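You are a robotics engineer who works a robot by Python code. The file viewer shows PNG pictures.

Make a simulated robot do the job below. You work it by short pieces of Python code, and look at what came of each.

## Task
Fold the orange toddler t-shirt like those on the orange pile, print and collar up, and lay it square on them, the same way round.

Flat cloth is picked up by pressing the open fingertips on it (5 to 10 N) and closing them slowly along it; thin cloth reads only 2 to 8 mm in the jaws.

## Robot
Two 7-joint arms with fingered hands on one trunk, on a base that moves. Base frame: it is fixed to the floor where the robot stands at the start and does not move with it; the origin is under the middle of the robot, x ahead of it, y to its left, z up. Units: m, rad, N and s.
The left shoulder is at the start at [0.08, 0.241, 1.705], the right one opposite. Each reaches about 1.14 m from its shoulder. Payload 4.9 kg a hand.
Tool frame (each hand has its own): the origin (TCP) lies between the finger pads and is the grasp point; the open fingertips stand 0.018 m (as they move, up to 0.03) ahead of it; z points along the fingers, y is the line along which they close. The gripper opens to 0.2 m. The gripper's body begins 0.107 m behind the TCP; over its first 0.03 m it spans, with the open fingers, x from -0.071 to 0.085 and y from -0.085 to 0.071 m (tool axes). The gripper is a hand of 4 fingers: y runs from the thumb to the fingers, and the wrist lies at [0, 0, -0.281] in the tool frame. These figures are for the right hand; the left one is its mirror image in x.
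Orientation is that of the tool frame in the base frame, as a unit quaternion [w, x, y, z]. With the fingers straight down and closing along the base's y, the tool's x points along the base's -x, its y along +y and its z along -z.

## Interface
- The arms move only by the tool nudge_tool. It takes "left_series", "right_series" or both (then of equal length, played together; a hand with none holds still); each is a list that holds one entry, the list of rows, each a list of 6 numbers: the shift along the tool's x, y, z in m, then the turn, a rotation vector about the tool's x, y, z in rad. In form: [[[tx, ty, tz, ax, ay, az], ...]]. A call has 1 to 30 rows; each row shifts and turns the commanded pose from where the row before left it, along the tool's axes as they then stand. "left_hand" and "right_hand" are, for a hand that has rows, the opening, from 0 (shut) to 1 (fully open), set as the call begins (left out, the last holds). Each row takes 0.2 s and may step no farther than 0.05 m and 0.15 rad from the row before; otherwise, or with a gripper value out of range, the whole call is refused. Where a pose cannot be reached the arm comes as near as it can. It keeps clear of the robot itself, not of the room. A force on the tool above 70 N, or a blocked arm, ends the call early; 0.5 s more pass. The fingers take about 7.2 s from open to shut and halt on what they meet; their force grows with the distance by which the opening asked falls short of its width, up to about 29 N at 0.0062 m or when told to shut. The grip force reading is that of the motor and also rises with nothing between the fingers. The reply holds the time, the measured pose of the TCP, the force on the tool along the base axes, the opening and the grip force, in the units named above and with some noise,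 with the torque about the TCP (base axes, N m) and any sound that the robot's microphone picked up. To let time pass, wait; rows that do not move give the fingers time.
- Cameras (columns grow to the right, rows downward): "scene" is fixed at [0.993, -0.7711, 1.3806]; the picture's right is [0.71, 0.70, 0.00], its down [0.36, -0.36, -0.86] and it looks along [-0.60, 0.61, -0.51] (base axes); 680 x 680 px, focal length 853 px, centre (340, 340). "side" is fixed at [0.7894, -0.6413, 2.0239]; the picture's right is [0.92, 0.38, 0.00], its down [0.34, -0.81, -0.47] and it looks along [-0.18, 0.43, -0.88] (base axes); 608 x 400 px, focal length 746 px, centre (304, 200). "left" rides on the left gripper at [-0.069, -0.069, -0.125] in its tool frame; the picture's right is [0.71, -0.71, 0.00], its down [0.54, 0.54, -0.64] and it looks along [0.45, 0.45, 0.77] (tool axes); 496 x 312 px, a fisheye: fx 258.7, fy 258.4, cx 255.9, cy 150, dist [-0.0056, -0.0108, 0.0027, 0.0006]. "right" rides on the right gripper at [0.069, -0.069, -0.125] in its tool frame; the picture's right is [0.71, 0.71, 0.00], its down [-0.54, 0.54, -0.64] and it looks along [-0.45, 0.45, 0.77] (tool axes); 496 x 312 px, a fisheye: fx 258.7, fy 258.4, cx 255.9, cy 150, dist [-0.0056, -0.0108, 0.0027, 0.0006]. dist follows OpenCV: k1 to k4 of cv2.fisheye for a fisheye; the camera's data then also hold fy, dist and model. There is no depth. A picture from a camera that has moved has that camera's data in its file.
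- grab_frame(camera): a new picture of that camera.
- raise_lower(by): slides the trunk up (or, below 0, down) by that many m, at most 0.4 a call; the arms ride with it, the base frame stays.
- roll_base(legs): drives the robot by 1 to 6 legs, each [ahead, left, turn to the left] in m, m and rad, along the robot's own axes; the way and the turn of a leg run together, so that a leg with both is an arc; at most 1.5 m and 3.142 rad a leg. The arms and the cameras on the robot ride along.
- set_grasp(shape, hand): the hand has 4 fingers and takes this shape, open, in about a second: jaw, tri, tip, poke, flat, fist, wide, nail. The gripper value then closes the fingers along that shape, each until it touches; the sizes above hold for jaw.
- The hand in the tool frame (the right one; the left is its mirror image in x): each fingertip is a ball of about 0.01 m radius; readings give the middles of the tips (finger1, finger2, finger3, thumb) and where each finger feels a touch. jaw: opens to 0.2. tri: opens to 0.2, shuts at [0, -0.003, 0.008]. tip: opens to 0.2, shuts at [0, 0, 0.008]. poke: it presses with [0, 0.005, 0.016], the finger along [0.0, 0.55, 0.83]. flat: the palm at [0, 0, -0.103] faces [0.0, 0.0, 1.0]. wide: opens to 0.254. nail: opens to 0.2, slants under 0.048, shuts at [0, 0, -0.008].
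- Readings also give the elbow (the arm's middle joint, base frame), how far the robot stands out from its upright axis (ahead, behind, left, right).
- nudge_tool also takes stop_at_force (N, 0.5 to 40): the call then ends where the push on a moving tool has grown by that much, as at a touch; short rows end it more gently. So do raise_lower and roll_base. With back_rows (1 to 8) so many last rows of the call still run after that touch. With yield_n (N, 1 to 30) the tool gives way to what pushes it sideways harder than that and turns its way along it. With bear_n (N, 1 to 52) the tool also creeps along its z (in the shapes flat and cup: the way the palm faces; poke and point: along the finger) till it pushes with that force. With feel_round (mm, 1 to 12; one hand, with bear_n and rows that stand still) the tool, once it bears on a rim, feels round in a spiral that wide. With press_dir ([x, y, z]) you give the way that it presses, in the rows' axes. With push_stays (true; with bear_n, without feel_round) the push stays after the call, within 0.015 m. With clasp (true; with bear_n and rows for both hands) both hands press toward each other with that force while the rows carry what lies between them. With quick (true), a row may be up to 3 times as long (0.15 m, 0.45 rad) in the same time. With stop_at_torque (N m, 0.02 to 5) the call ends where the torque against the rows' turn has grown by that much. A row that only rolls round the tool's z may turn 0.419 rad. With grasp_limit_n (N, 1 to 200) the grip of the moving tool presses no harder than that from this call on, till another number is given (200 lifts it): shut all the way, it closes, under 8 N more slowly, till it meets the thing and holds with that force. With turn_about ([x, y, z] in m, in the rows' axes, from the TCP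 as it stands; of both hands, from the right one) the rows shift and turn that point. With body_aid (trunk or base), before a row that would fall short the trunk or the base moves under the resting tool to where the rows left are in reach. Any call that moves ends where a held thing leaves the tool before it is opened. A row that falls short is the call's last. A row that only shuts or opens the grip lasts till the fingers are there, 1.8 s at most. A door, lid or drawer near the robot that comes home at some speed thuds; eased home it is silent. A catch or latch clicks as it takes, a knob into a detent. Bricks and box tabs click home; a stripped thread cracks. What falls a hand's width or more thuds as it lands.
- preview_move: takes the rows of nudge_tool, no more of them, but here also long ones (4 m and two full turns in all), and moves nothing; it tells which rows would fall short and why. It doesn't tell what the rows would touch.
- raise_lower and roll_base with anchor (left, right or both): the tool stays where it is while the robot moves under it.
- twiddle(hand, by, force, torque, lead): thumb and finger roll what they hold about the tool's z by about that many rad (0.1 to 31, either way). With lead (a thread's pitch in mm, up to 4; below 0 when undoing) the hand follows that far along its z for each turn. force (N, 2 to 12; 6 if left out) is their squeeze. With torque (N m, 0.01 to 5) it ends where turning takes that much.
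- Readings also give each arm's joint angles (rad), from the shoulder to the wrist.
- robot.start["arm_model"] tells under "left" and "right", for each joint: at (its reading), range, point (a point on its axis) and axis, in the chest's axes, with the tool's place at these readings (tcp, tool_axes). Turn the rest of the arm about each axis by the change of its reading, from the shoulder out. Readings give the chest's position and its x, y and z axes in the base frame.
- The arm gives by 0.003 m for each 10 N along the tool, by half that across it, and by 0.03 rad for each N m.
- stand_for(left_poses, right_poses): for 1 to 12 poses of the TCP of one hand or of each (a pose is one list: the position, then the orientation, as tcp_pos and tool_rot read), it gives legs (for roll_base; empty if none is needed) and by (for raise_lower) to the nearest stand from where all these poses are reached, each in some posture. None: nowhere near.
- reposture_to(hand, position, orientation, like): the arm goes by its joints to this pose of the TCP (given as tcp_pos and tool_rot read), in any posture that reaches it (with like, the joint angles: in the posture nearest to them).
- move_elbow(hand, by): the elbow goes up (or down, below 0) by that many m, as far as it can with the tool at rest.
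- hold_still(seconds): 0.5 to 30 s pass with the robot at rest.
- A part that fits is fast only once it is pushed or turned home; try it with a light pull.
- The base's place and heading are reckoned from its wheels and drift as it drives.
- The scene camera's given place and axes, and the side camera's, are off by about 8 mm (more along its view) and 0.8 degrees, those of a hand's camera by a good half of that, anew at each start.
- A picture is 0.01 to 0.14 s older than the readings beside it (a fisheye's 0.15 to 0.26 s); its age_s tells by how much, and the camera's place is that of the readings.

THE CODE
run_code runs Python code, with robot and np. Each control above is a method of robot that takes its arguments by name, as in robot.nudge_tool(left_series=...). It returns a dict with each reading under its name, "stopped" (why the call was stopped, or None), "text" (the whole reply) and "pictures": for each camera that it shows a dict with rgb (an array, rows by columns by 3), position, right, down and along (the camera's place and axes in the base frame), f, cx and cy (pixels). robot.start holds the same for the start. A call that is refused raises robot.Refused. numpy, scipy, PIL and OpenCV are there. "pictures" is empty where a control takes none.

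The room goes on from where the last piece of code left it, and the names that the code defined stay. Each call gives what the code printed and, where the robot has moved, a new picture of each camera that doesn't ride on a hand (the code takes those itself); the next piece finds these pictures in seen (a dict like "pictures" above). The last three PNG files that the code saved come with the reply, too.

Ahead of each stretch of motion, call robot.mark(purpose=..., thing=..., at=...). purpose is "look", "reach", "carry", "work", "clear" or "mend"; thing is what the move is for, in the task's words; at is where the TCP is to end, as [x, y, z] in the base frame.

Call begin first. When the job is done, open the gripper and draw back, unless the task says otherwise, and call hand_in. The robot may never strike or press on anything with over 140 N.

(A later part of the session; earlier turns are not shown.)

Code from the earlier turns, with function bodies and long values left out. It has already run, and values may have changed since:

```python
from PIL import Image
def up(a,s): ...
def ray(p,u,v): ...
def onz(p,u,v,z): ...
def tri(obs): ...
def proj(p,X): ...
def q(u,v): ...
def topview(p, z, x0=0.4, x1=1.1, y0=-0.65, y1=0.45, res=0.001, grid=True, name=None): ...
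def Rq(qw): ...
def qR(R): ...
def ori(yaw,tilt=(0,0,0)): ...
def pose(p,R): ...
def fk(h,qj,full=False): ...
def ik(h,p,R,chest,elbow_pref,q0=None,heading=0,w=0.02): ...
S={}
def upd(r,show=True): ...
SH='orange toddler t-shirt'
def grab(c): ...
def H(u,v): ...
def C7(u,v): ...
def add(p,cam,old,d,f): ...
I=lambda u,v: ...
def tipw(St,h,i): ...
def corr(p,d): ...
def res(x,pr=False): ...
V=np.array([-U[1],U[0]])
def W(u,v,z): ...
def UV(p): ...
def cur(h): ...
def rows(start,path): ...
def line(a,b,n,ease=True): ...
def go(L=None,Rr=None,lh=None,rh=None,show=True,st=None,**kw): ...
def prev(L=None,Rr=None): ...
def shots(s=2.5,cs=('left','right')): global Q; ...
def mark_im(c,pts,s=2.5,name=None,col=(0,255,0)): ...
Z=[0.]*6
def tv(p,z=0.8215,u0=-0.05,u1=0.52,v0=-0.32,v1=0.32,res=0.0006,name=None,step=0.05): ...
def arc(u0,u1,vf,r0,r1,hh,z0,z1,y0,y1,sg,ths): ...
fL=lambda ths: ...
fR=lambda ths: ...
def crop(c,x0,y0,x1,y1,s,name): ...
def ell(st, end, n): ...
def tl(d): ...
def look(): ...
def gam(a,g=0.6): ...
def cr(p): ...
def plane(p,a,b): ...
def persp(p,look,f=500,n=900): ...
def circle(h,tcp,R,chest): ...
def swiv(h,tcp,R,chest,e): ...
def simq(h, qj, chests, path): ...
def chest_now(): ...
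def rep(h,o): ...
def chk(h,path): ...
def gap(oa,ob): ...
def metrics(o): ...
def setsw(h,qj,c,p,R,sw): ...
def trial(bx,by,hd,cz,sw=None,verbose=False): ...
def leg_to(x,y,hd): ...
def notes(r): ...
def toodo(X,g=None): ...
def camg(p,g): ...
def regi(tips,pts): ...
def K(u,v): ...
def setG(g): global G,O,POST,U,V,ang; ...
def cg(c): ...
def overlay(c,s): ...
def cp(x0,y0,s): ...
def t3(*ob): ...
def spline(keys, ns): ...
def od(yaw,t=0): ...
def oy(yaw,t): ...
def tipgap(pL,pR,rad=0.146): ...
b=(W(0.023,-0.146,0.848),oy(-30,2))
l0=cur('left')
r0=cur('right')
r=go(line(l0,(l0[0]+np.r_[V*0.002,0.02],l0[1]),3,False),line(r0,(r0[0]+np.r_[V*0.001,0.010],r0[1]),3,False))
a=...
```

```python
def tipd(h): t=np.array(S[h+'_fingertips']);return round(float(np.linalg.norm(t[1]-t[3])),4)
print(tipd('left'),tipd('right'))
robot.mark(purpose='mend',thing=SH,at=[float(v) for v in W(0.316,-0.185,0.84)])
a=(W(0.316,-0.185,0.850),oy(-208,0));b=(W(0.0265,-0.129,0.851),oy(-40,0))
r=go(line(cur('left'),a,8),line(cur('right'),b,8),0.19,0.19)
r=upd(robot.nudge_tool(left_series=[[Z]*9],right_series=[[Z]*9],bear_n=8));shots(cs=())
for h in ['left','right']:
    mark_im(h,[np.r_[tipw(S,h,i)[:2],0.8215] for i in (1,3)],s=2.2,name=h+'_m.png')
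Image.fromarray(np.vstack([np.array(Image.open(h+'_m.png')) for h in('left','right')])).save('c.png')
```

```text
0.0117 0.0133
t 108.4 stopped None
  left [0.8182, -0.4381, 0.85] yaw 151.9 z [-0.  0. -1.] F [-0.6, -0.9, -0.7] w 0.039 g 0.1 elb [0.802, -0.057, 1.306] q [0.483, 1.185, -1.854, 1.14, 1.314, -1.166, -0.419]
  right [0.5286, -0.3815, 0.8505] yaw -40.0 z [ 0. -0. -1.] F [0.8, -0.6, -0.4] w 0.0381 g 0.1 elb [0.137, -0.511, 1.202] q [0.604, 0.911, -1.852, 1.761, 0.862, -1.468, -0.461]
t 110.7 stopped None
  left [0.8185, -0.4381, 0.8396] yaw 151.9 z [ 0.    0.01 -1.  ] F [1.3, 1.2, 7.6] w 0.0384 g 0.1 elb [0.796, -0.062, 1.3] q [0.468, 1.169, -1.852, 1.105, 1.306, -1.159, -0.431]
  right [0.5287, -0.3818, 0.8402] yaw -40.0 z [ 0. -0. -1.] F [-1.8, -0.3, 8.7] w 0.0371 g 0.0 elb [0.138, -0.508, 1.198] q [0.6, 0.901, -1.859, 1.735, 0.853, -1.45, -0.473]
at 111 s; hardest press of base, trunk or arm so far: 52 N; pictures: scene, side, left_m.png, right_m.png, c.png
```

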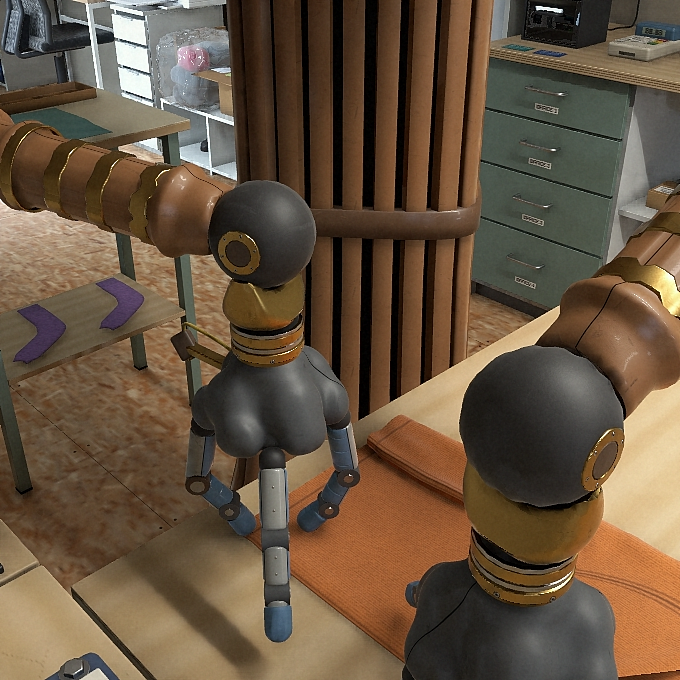

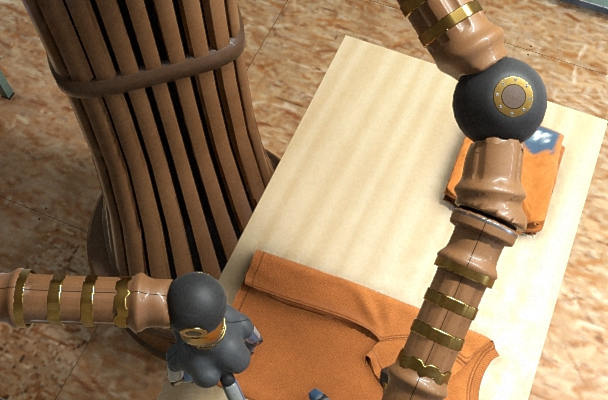

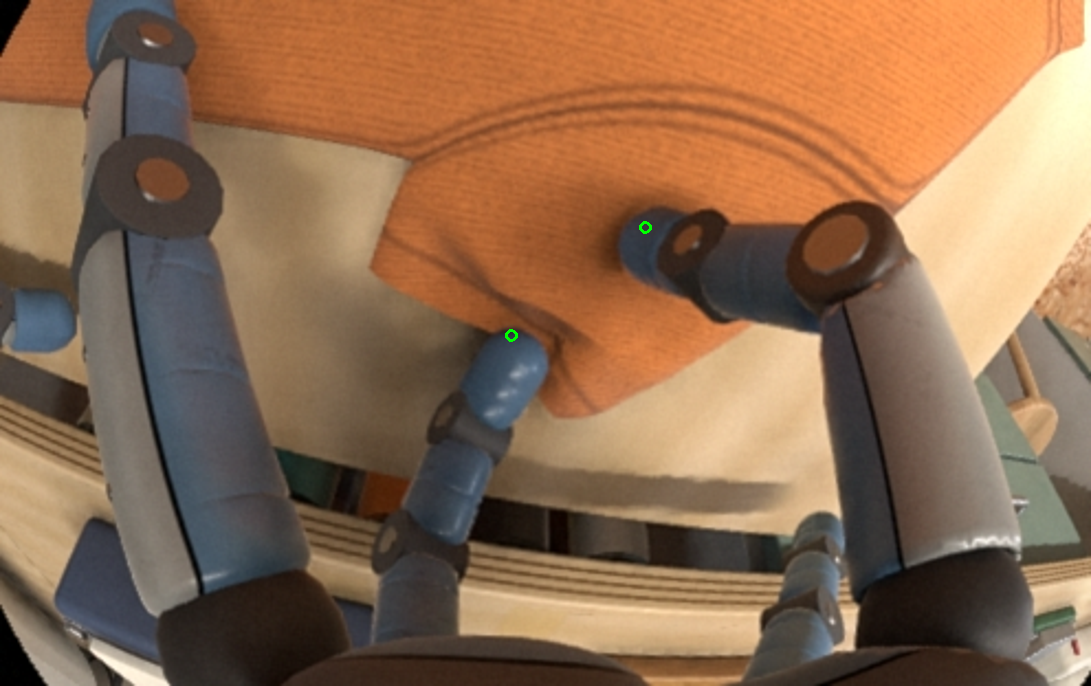

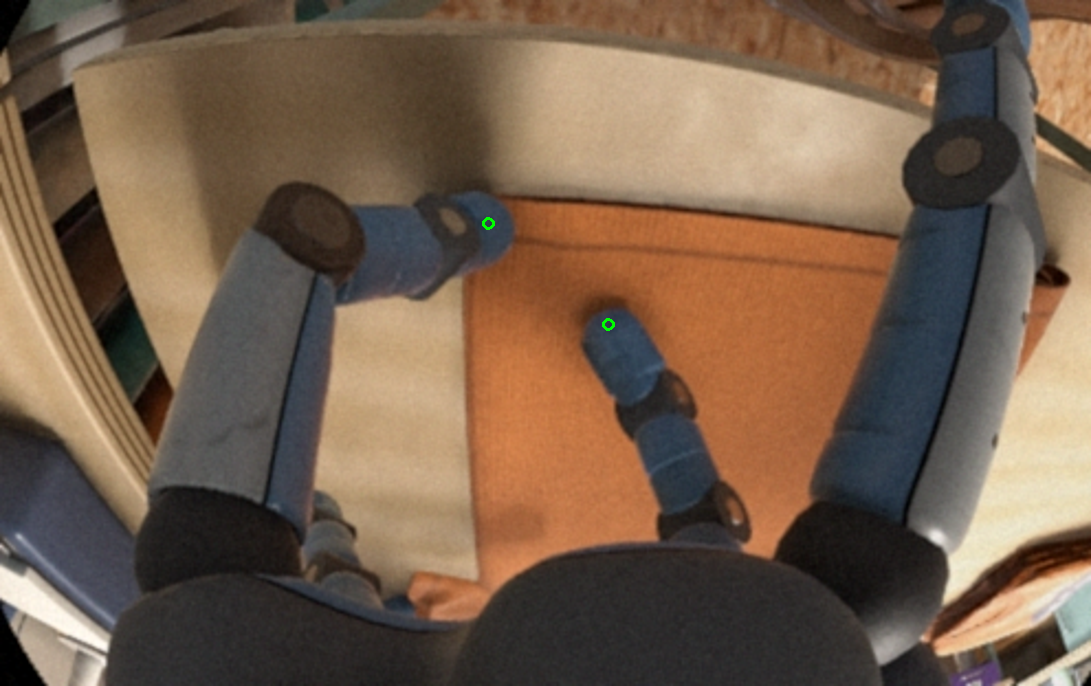

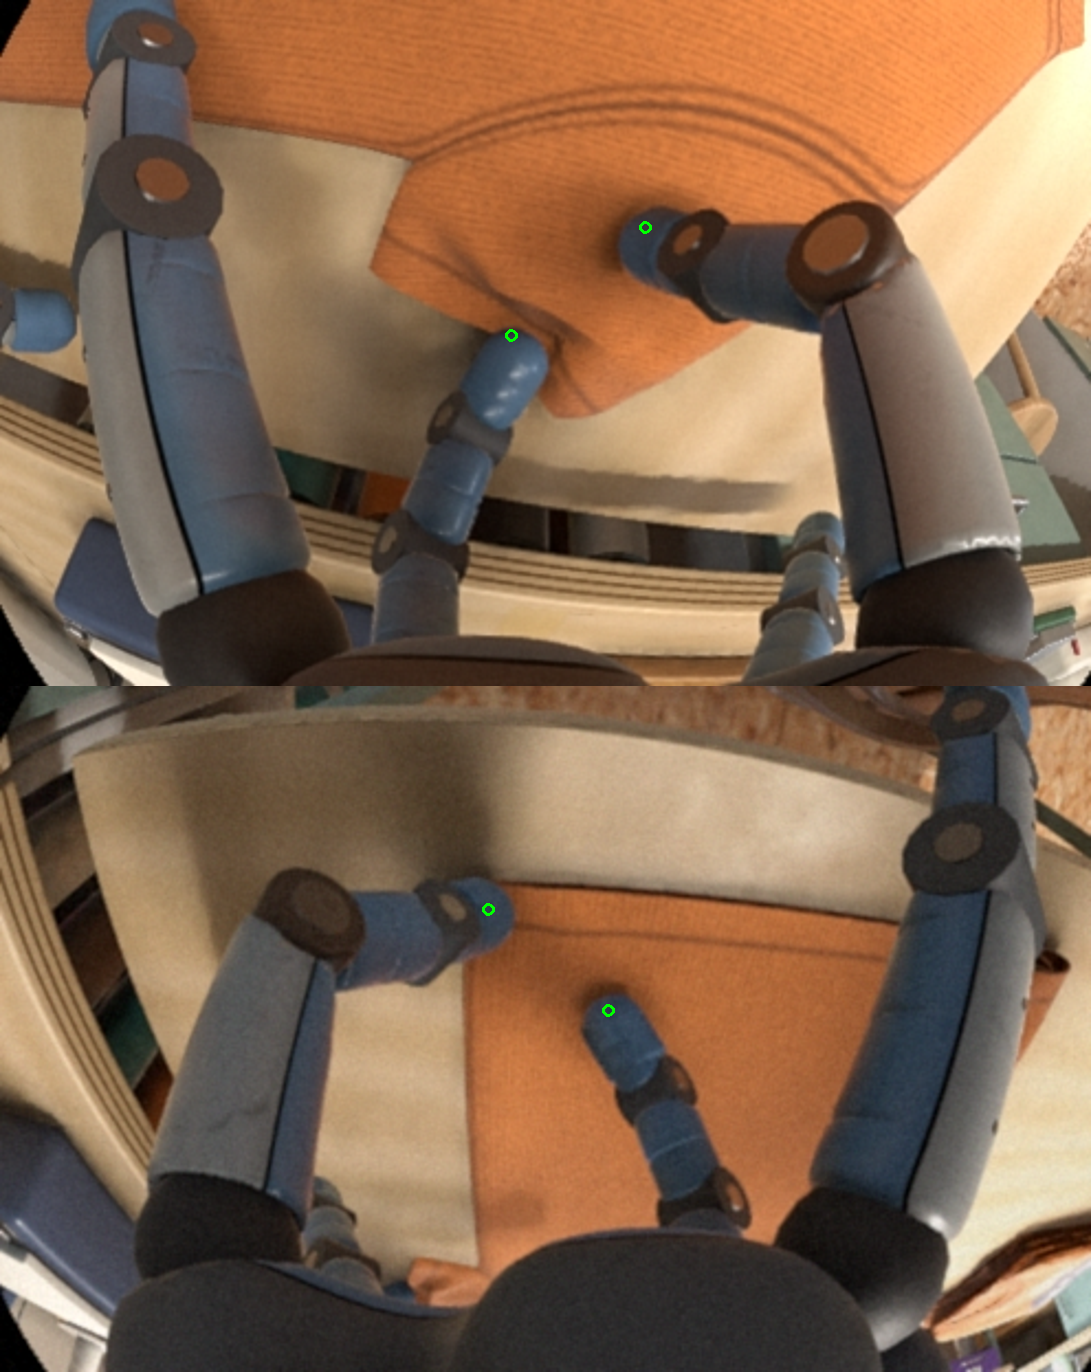

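```python
robot.mark(purpose='work',thing=SH,at=[float(v) for v in W(0.324,-0.17,0.84)])
r=upd(robot.nudge_tool(left_series=[[[0,-0.0024,0,0,0,0]]*7+[Z]*3],right_series=[[[0,0.0024,0,0,0,0]]*7+[Z]*3],left_hand=0,right_hand=0,bear_n=8));notes(r)
print(tipd('left'),tipd('right'),UV(S['left_tcp_pos']),UV(S['right_tcp_pos']));shots(cs=());look()
```

```text
t 113.5 stopped None
  left [0.8259, -0.4253, 0.8401] yaw 151.9 z [-0. -0. -1.] F [-2.3, -0.4, 7.6] w 0.0 g 29.3 elb [0.804, -0.046, 1.299] q [0.511, 1.168, -1.855, 1.141, 1.295, -1.157, -0.436]
  right [0.5391, -0.3698, 0.8406] yaw -39.9 z [ 0. -0. -1.] F [-1.7, -3.0, 7.1] w 0.0 g 28.8 elb [0.151, -0.502, 1.196] q [0.564, 0.892, -1.841, 1.724, 0.848, -1.459, -0.456]
['hardest press of base, trunk or arm so far: 52 N']
0.0206 0.0189 [ 0.324  -0.1717] [ 0.0371 -0.1168]
at 114 s; hardest press of base, trunk or arm so far: 52 N; pictures: scene, side, a.png, b.png, c.png
```

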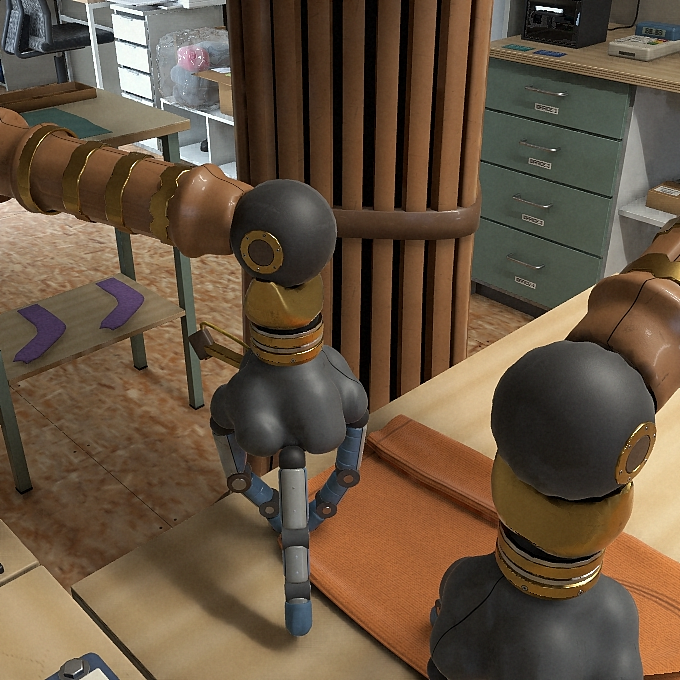

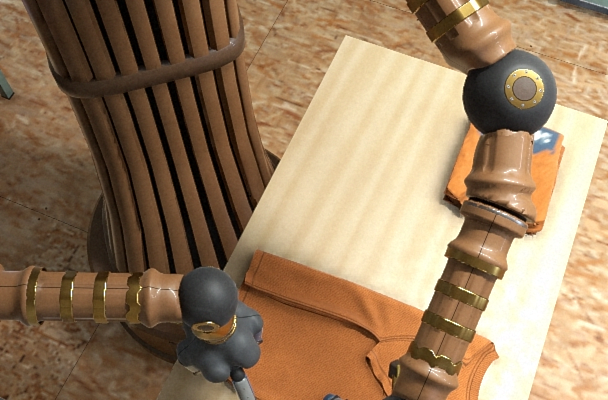

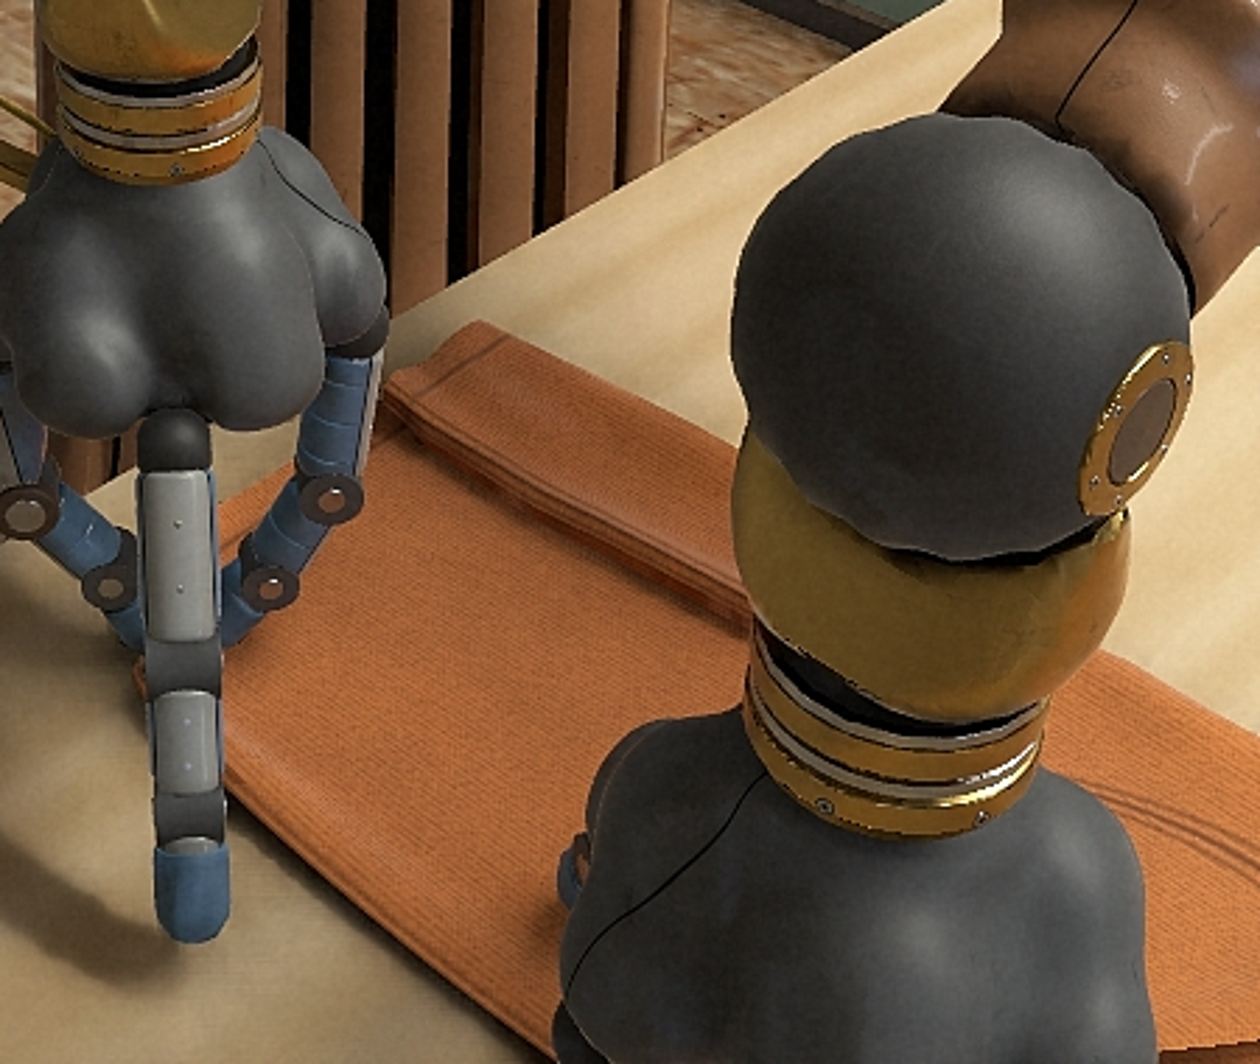

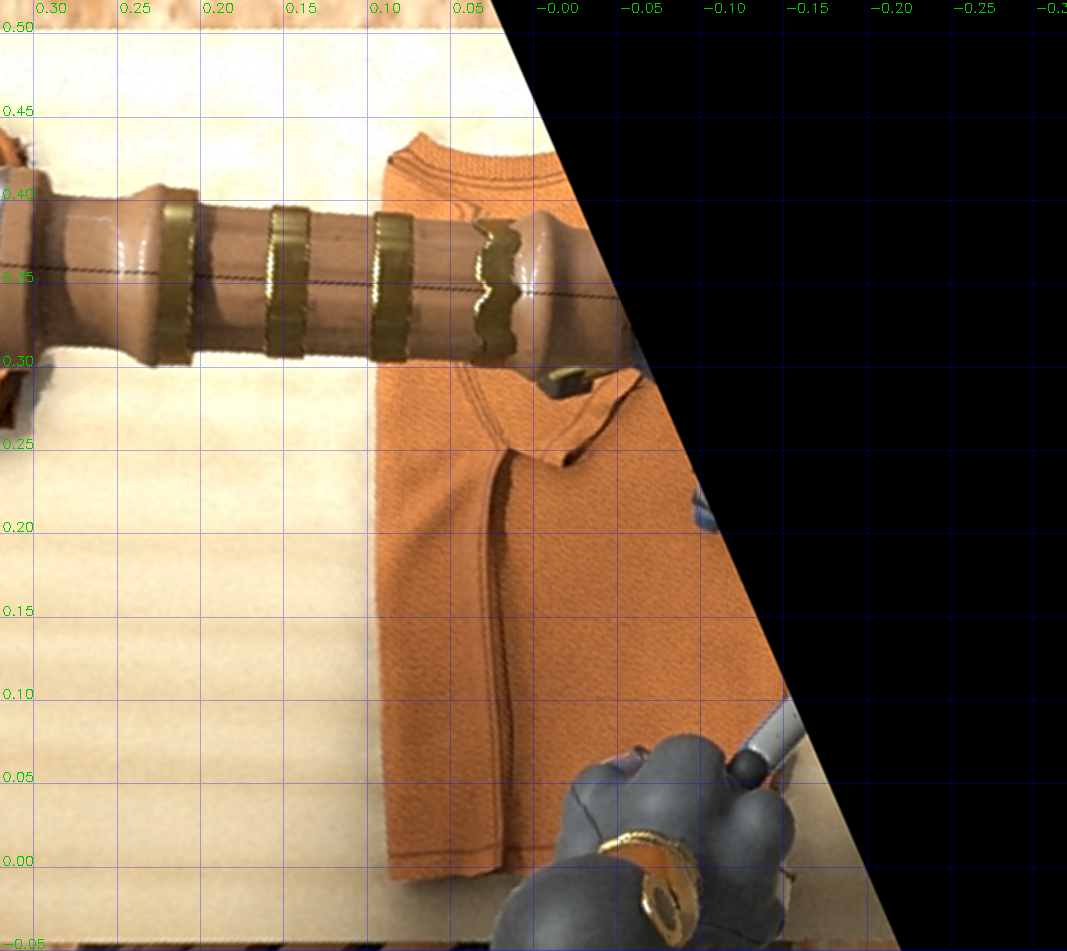

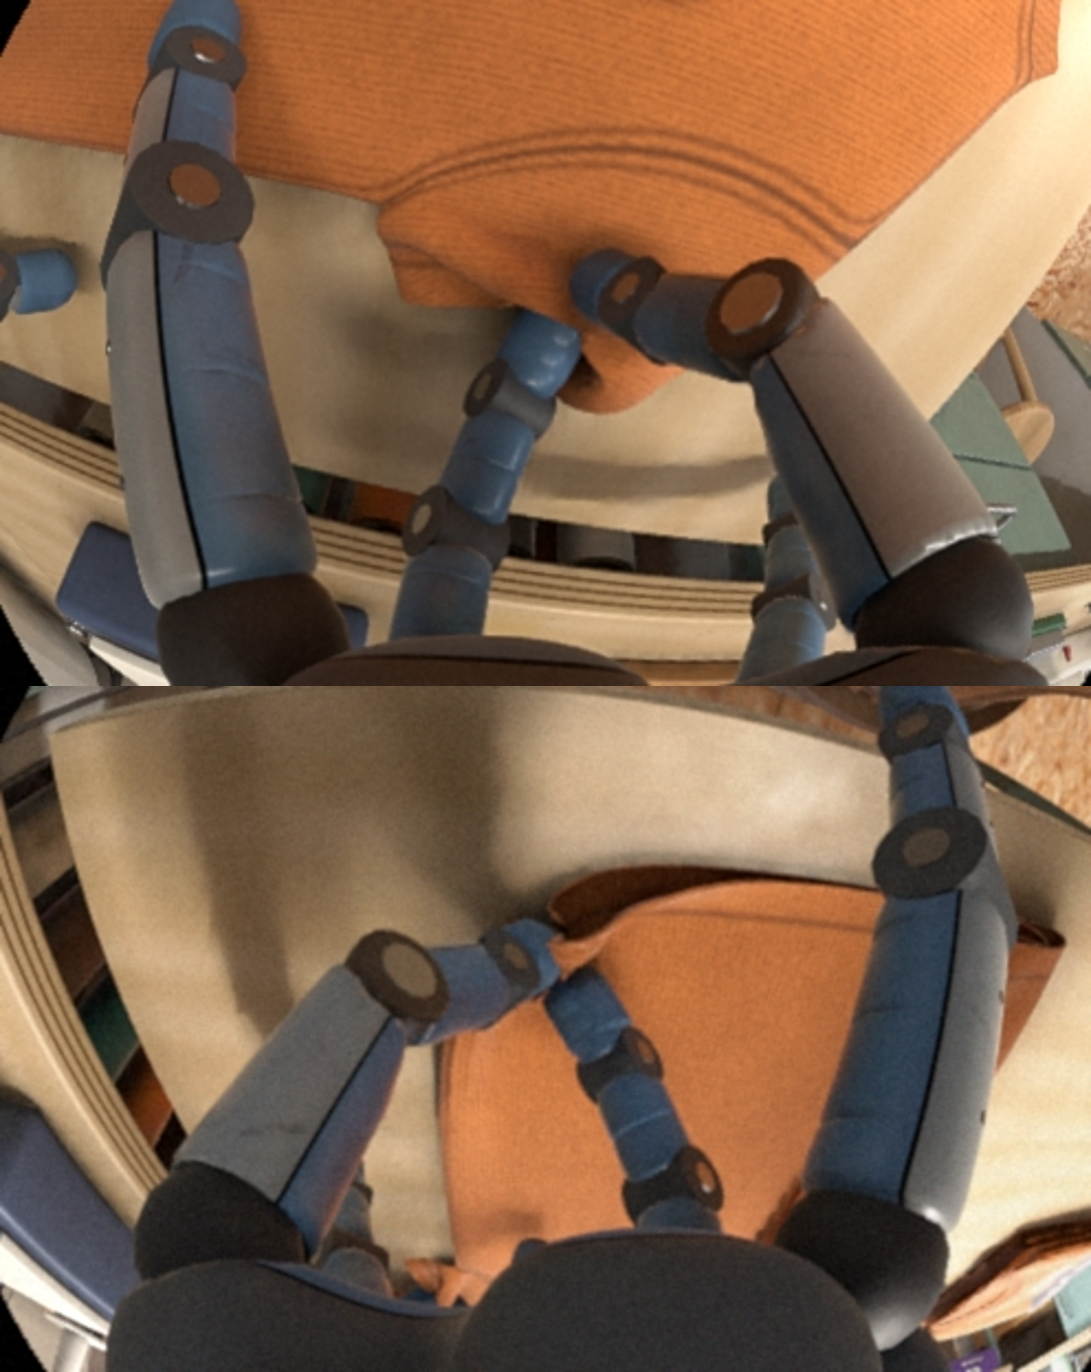

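```python
ns=[6,6,6,6]
pL=spline([cur('left'),(W(0.323,-0.142,0.891),oy(-198,6)),(W(0.322,-0.068,0.916),oy(-180,18)),(W(0.322,-0.010,0.897),oy(-164,31)),(W(0.321,0.020,0.862),oy(-154,42))],ns)
pR=spline([cur('right'),(W(0.036,-0.103,0.860),oy(-36,-6)),(W(0.035,-0.079,0.869),oy(-26,-18)),(W(0.034,-0.057,0.864),oy(-8,-30)),(W(0.033,-0.041,0.854),oy(10,-40))],ns)
a=chk('left',pL);b=chk('right',pR);print(gap(a,b),min(tipgap(pL,pR,0.125)));prev(pL,pR)
```

```text
left end q [ 1.67  0.82 -2.2   1.95  0.28 -0.76  0.54] elbow [0.683 0.336 1.162] post 0.443 min y -0.050 min z 1.162 |j6| 1.16 j4 1.11..1.97 j1 0.50..1.67 j3 2.20 j7 0.54 err 0.000
right end q [ 0.02  1.07 -2.17  1.79  0.54 -1.78 -0.53] elbow [ 0.333 -0.447  1.252] post 0.205 min y -0.504 min z 1.197 |j6| 1.78 j4 1.71..1.79 j1 0.02..0.57 j3 2.17 j7 0.53 err 0.000
0.235 0.049
every row is in reach
left fingertips at the last pose, as now bent (base frame): [[0.722, -0.285, 0.854], [0.83, -0.244, 0.859], [0.93, -0.185, 0.855], [0.823, -0.231, 0.847]]
right fingertips at the last pose, as now bent (base frame): [[0.422, -0.317, 0.848], [0.535, -0.29, 0.839], [0.651, -0.277, 0.847], [0.538, -0.305, 0.85]]
at 116 s; hardest press of base, trunk or arm so far: 52 N; pictures: scene, side
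```

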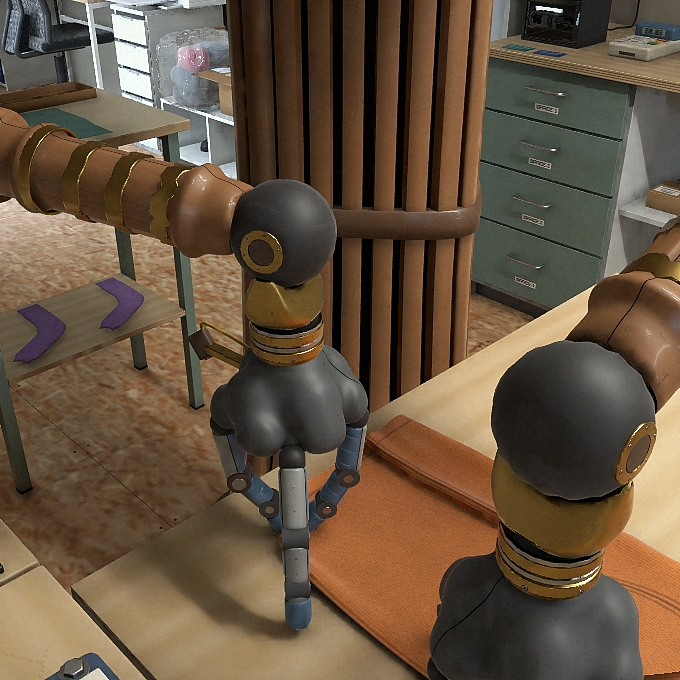

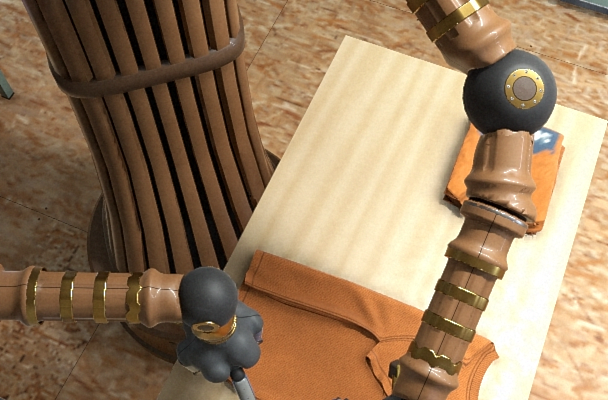

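```python
robot.mark(purpose='work',thing=SH,at=[float(v) for v in pL[-1][0]])
r=go(pL[:19],pR[:19]);notes(r);print(tipd('left'),tipd('right'));shots(cs=());look()
```

```text
t 120.7 stopped None
  left [0.8241, -0.2554, 0.8893] yaw -162.7 z [ 0.16 -0.51 -0.84] F [-3.6, 1.8, -1.3] w 0.0 g 29.1 elb [0.76, 0.296, 1.215] q [1.442, 0.963, -2.061, 1.958, 0.579, -0.897, 0.442]
  right [0.5371, -0.3058, 0.8601] yaw -5.3 z [-0.05 -0.53 -0.85] F [-0.2, 0.2, 0.8] w 0.0 g 29.3 elb [0.303, -0.461, 1.239] q [0.112, 1.026, -2.028, 1.751, 0.66, -1.784, -0.485]
['hardest press of base, trunk or arm so far: 52 N']
0.0209 0.0189
at 121 s; hardest press of base, trunk or arm so far: 52 N; pictures: scene, side, a.png, b.png, c.png
```

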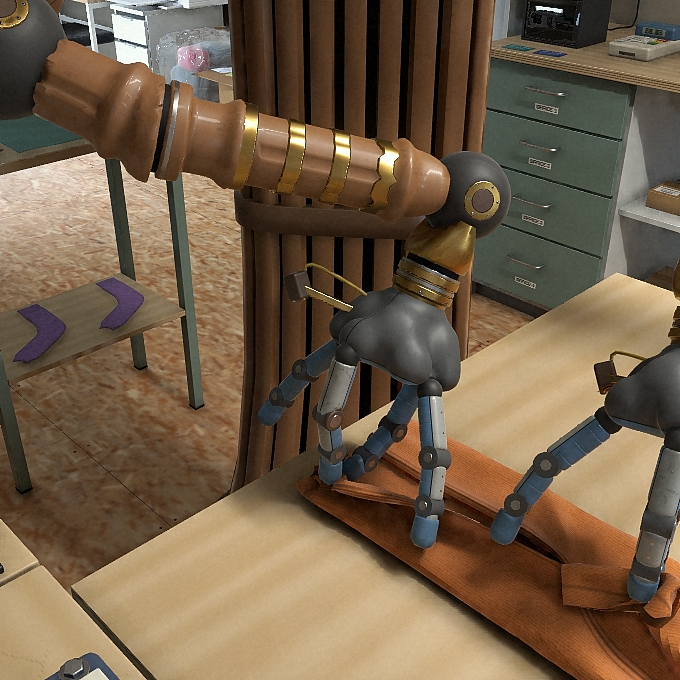

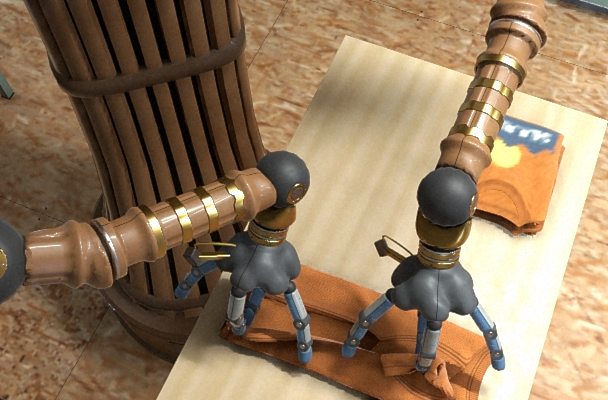

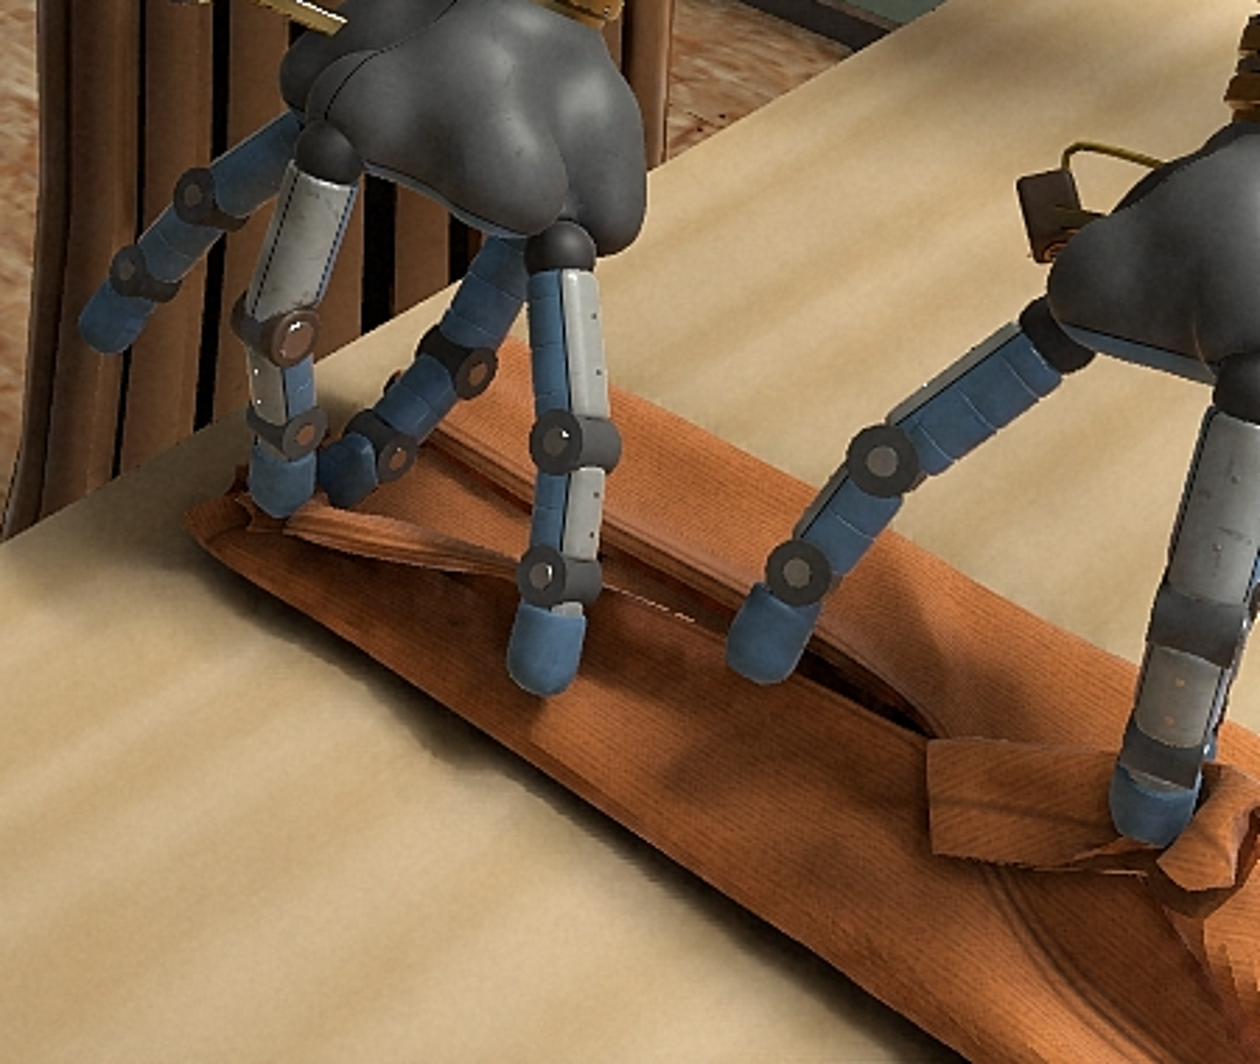

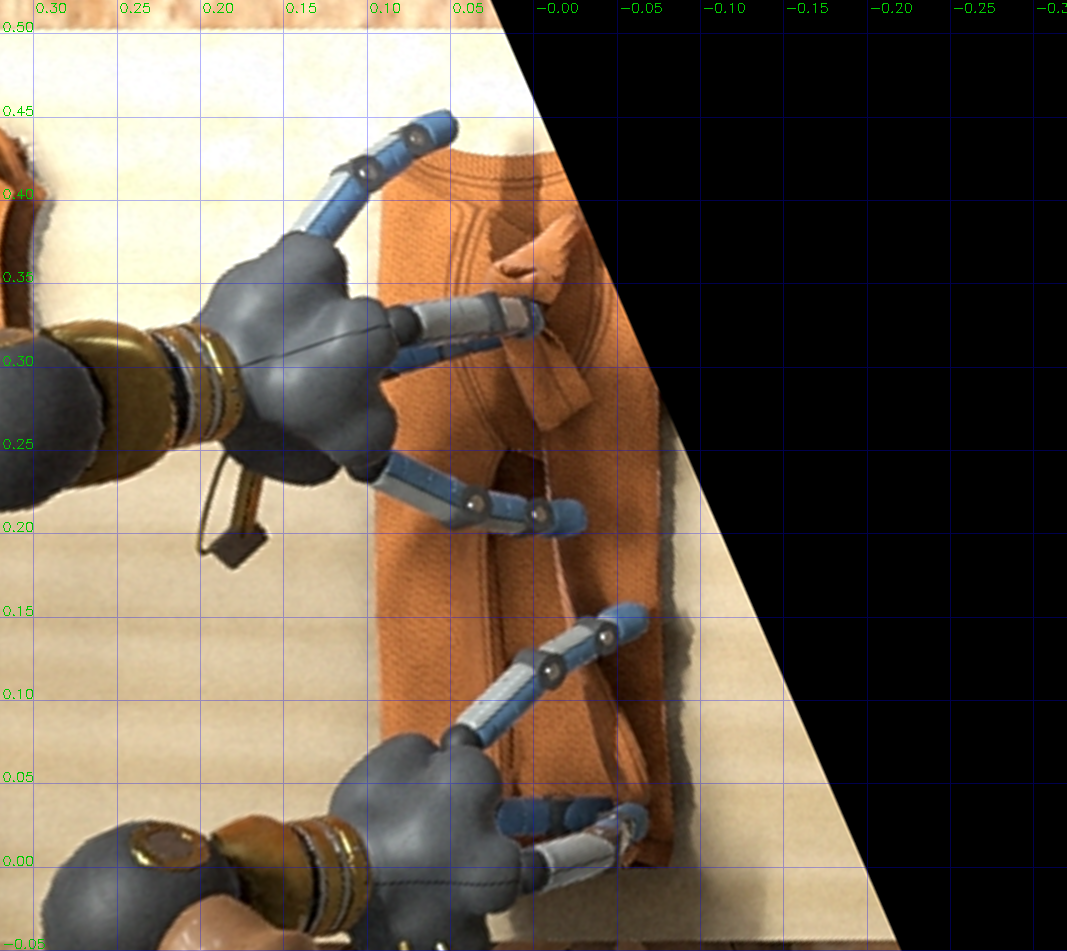

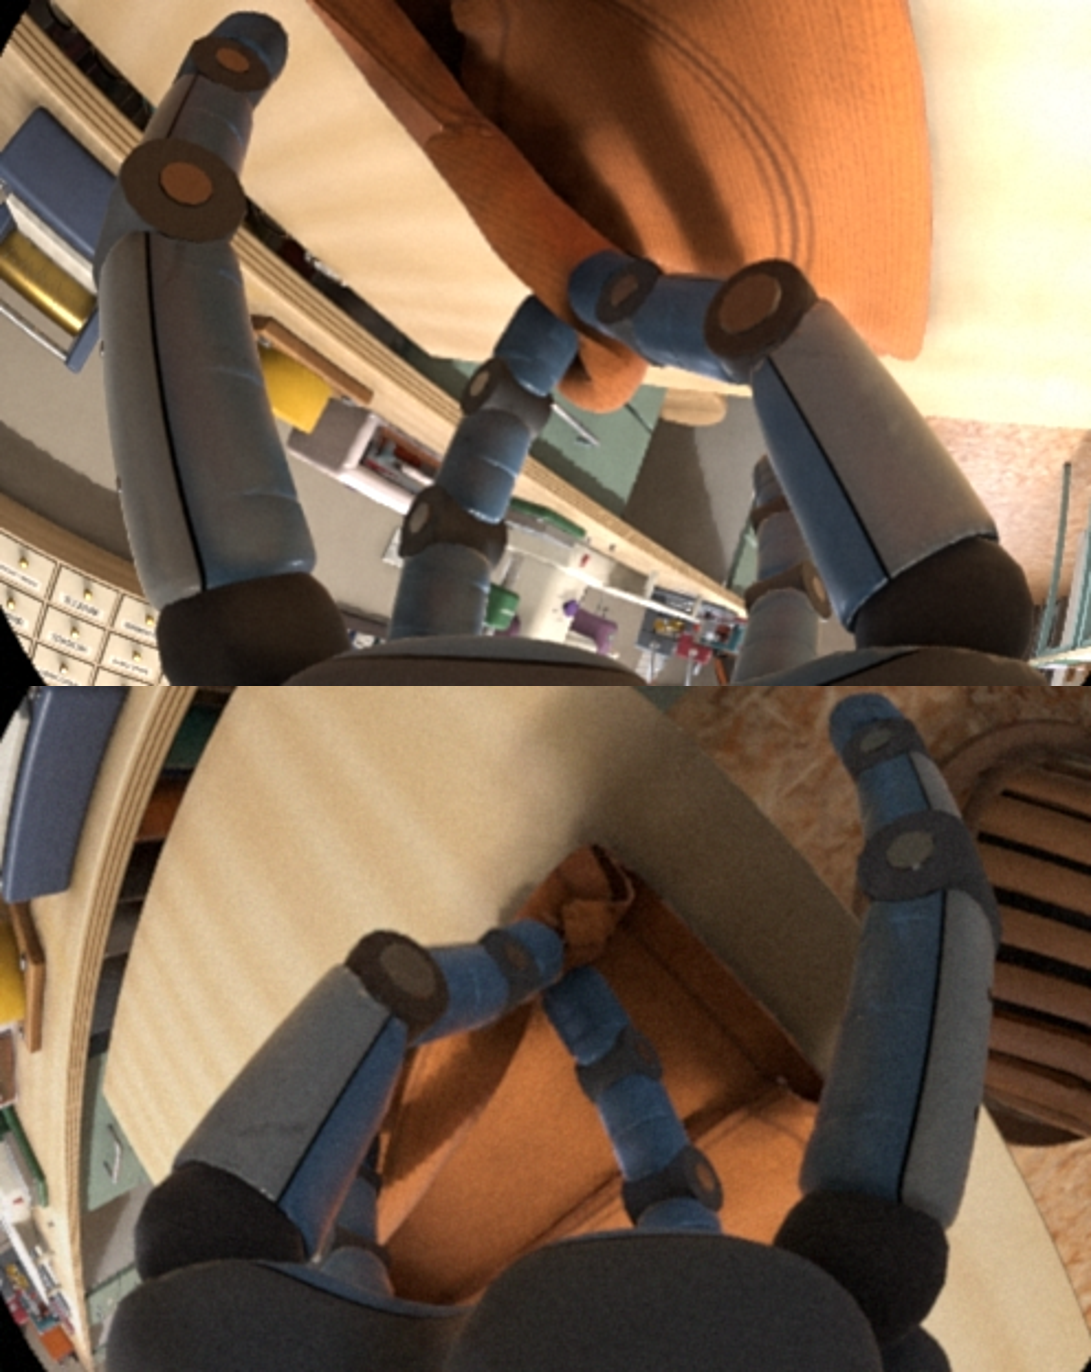

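```python
eL=(W(0.321,0.019,0.866),oy(-154,46));eR=(W(0.032,-0.040,0.856),oy(10,-42))
r=go(line(cur('left'),eL,5,False),line(cur('right'),eR,5,False),show=False)
l0=cur('left');r0=cur('right')
fL_=(W(0.318,0.030,0.874),oy(-154,34));fR_=(W(0.030,-0.032,0.864),oy(10,-32))
robot.mark(purpose='clear',thing=SH,at=[float(v) for v in fL_[0]])
r=go([l0]*2+line(l0,fL_,7),[r0]*2+line(r0,fR_,7),0.2,0.2);notes(r);shots(cs=());look()
```

```text
t 125.4 stopped None
  left [0.8204, -0.224, 0.8736] yaw -153.6 z [ 0.25 -0.5  -0.83] F [-3.1, 0.4, -1.3] w 0.0413 g 0.0 elb [0.735, 0.322, 1.203] q [1.538, 0.937, -2.155, 2.0, 0.401, -0.904, 0.642]
  right [0.5317, -0.2845, 0.8642] yaw 9.4 z [ 0.09 -0.52 -0.85] F [0.4, 0.5, 1.3] w 0.0406 g 0.1 elb [0.312, -0.47, 1.259] q [0.101, 1.087, -2.133, 1.862, 0.599, -1.716, -0.571]
['hardest press of base, trunk or arm so far: 52 N']
at 126 s; hardest press of base, trunk or arm so far: 52 N; pictures: scene, side, a.png, b.png, c.png
```

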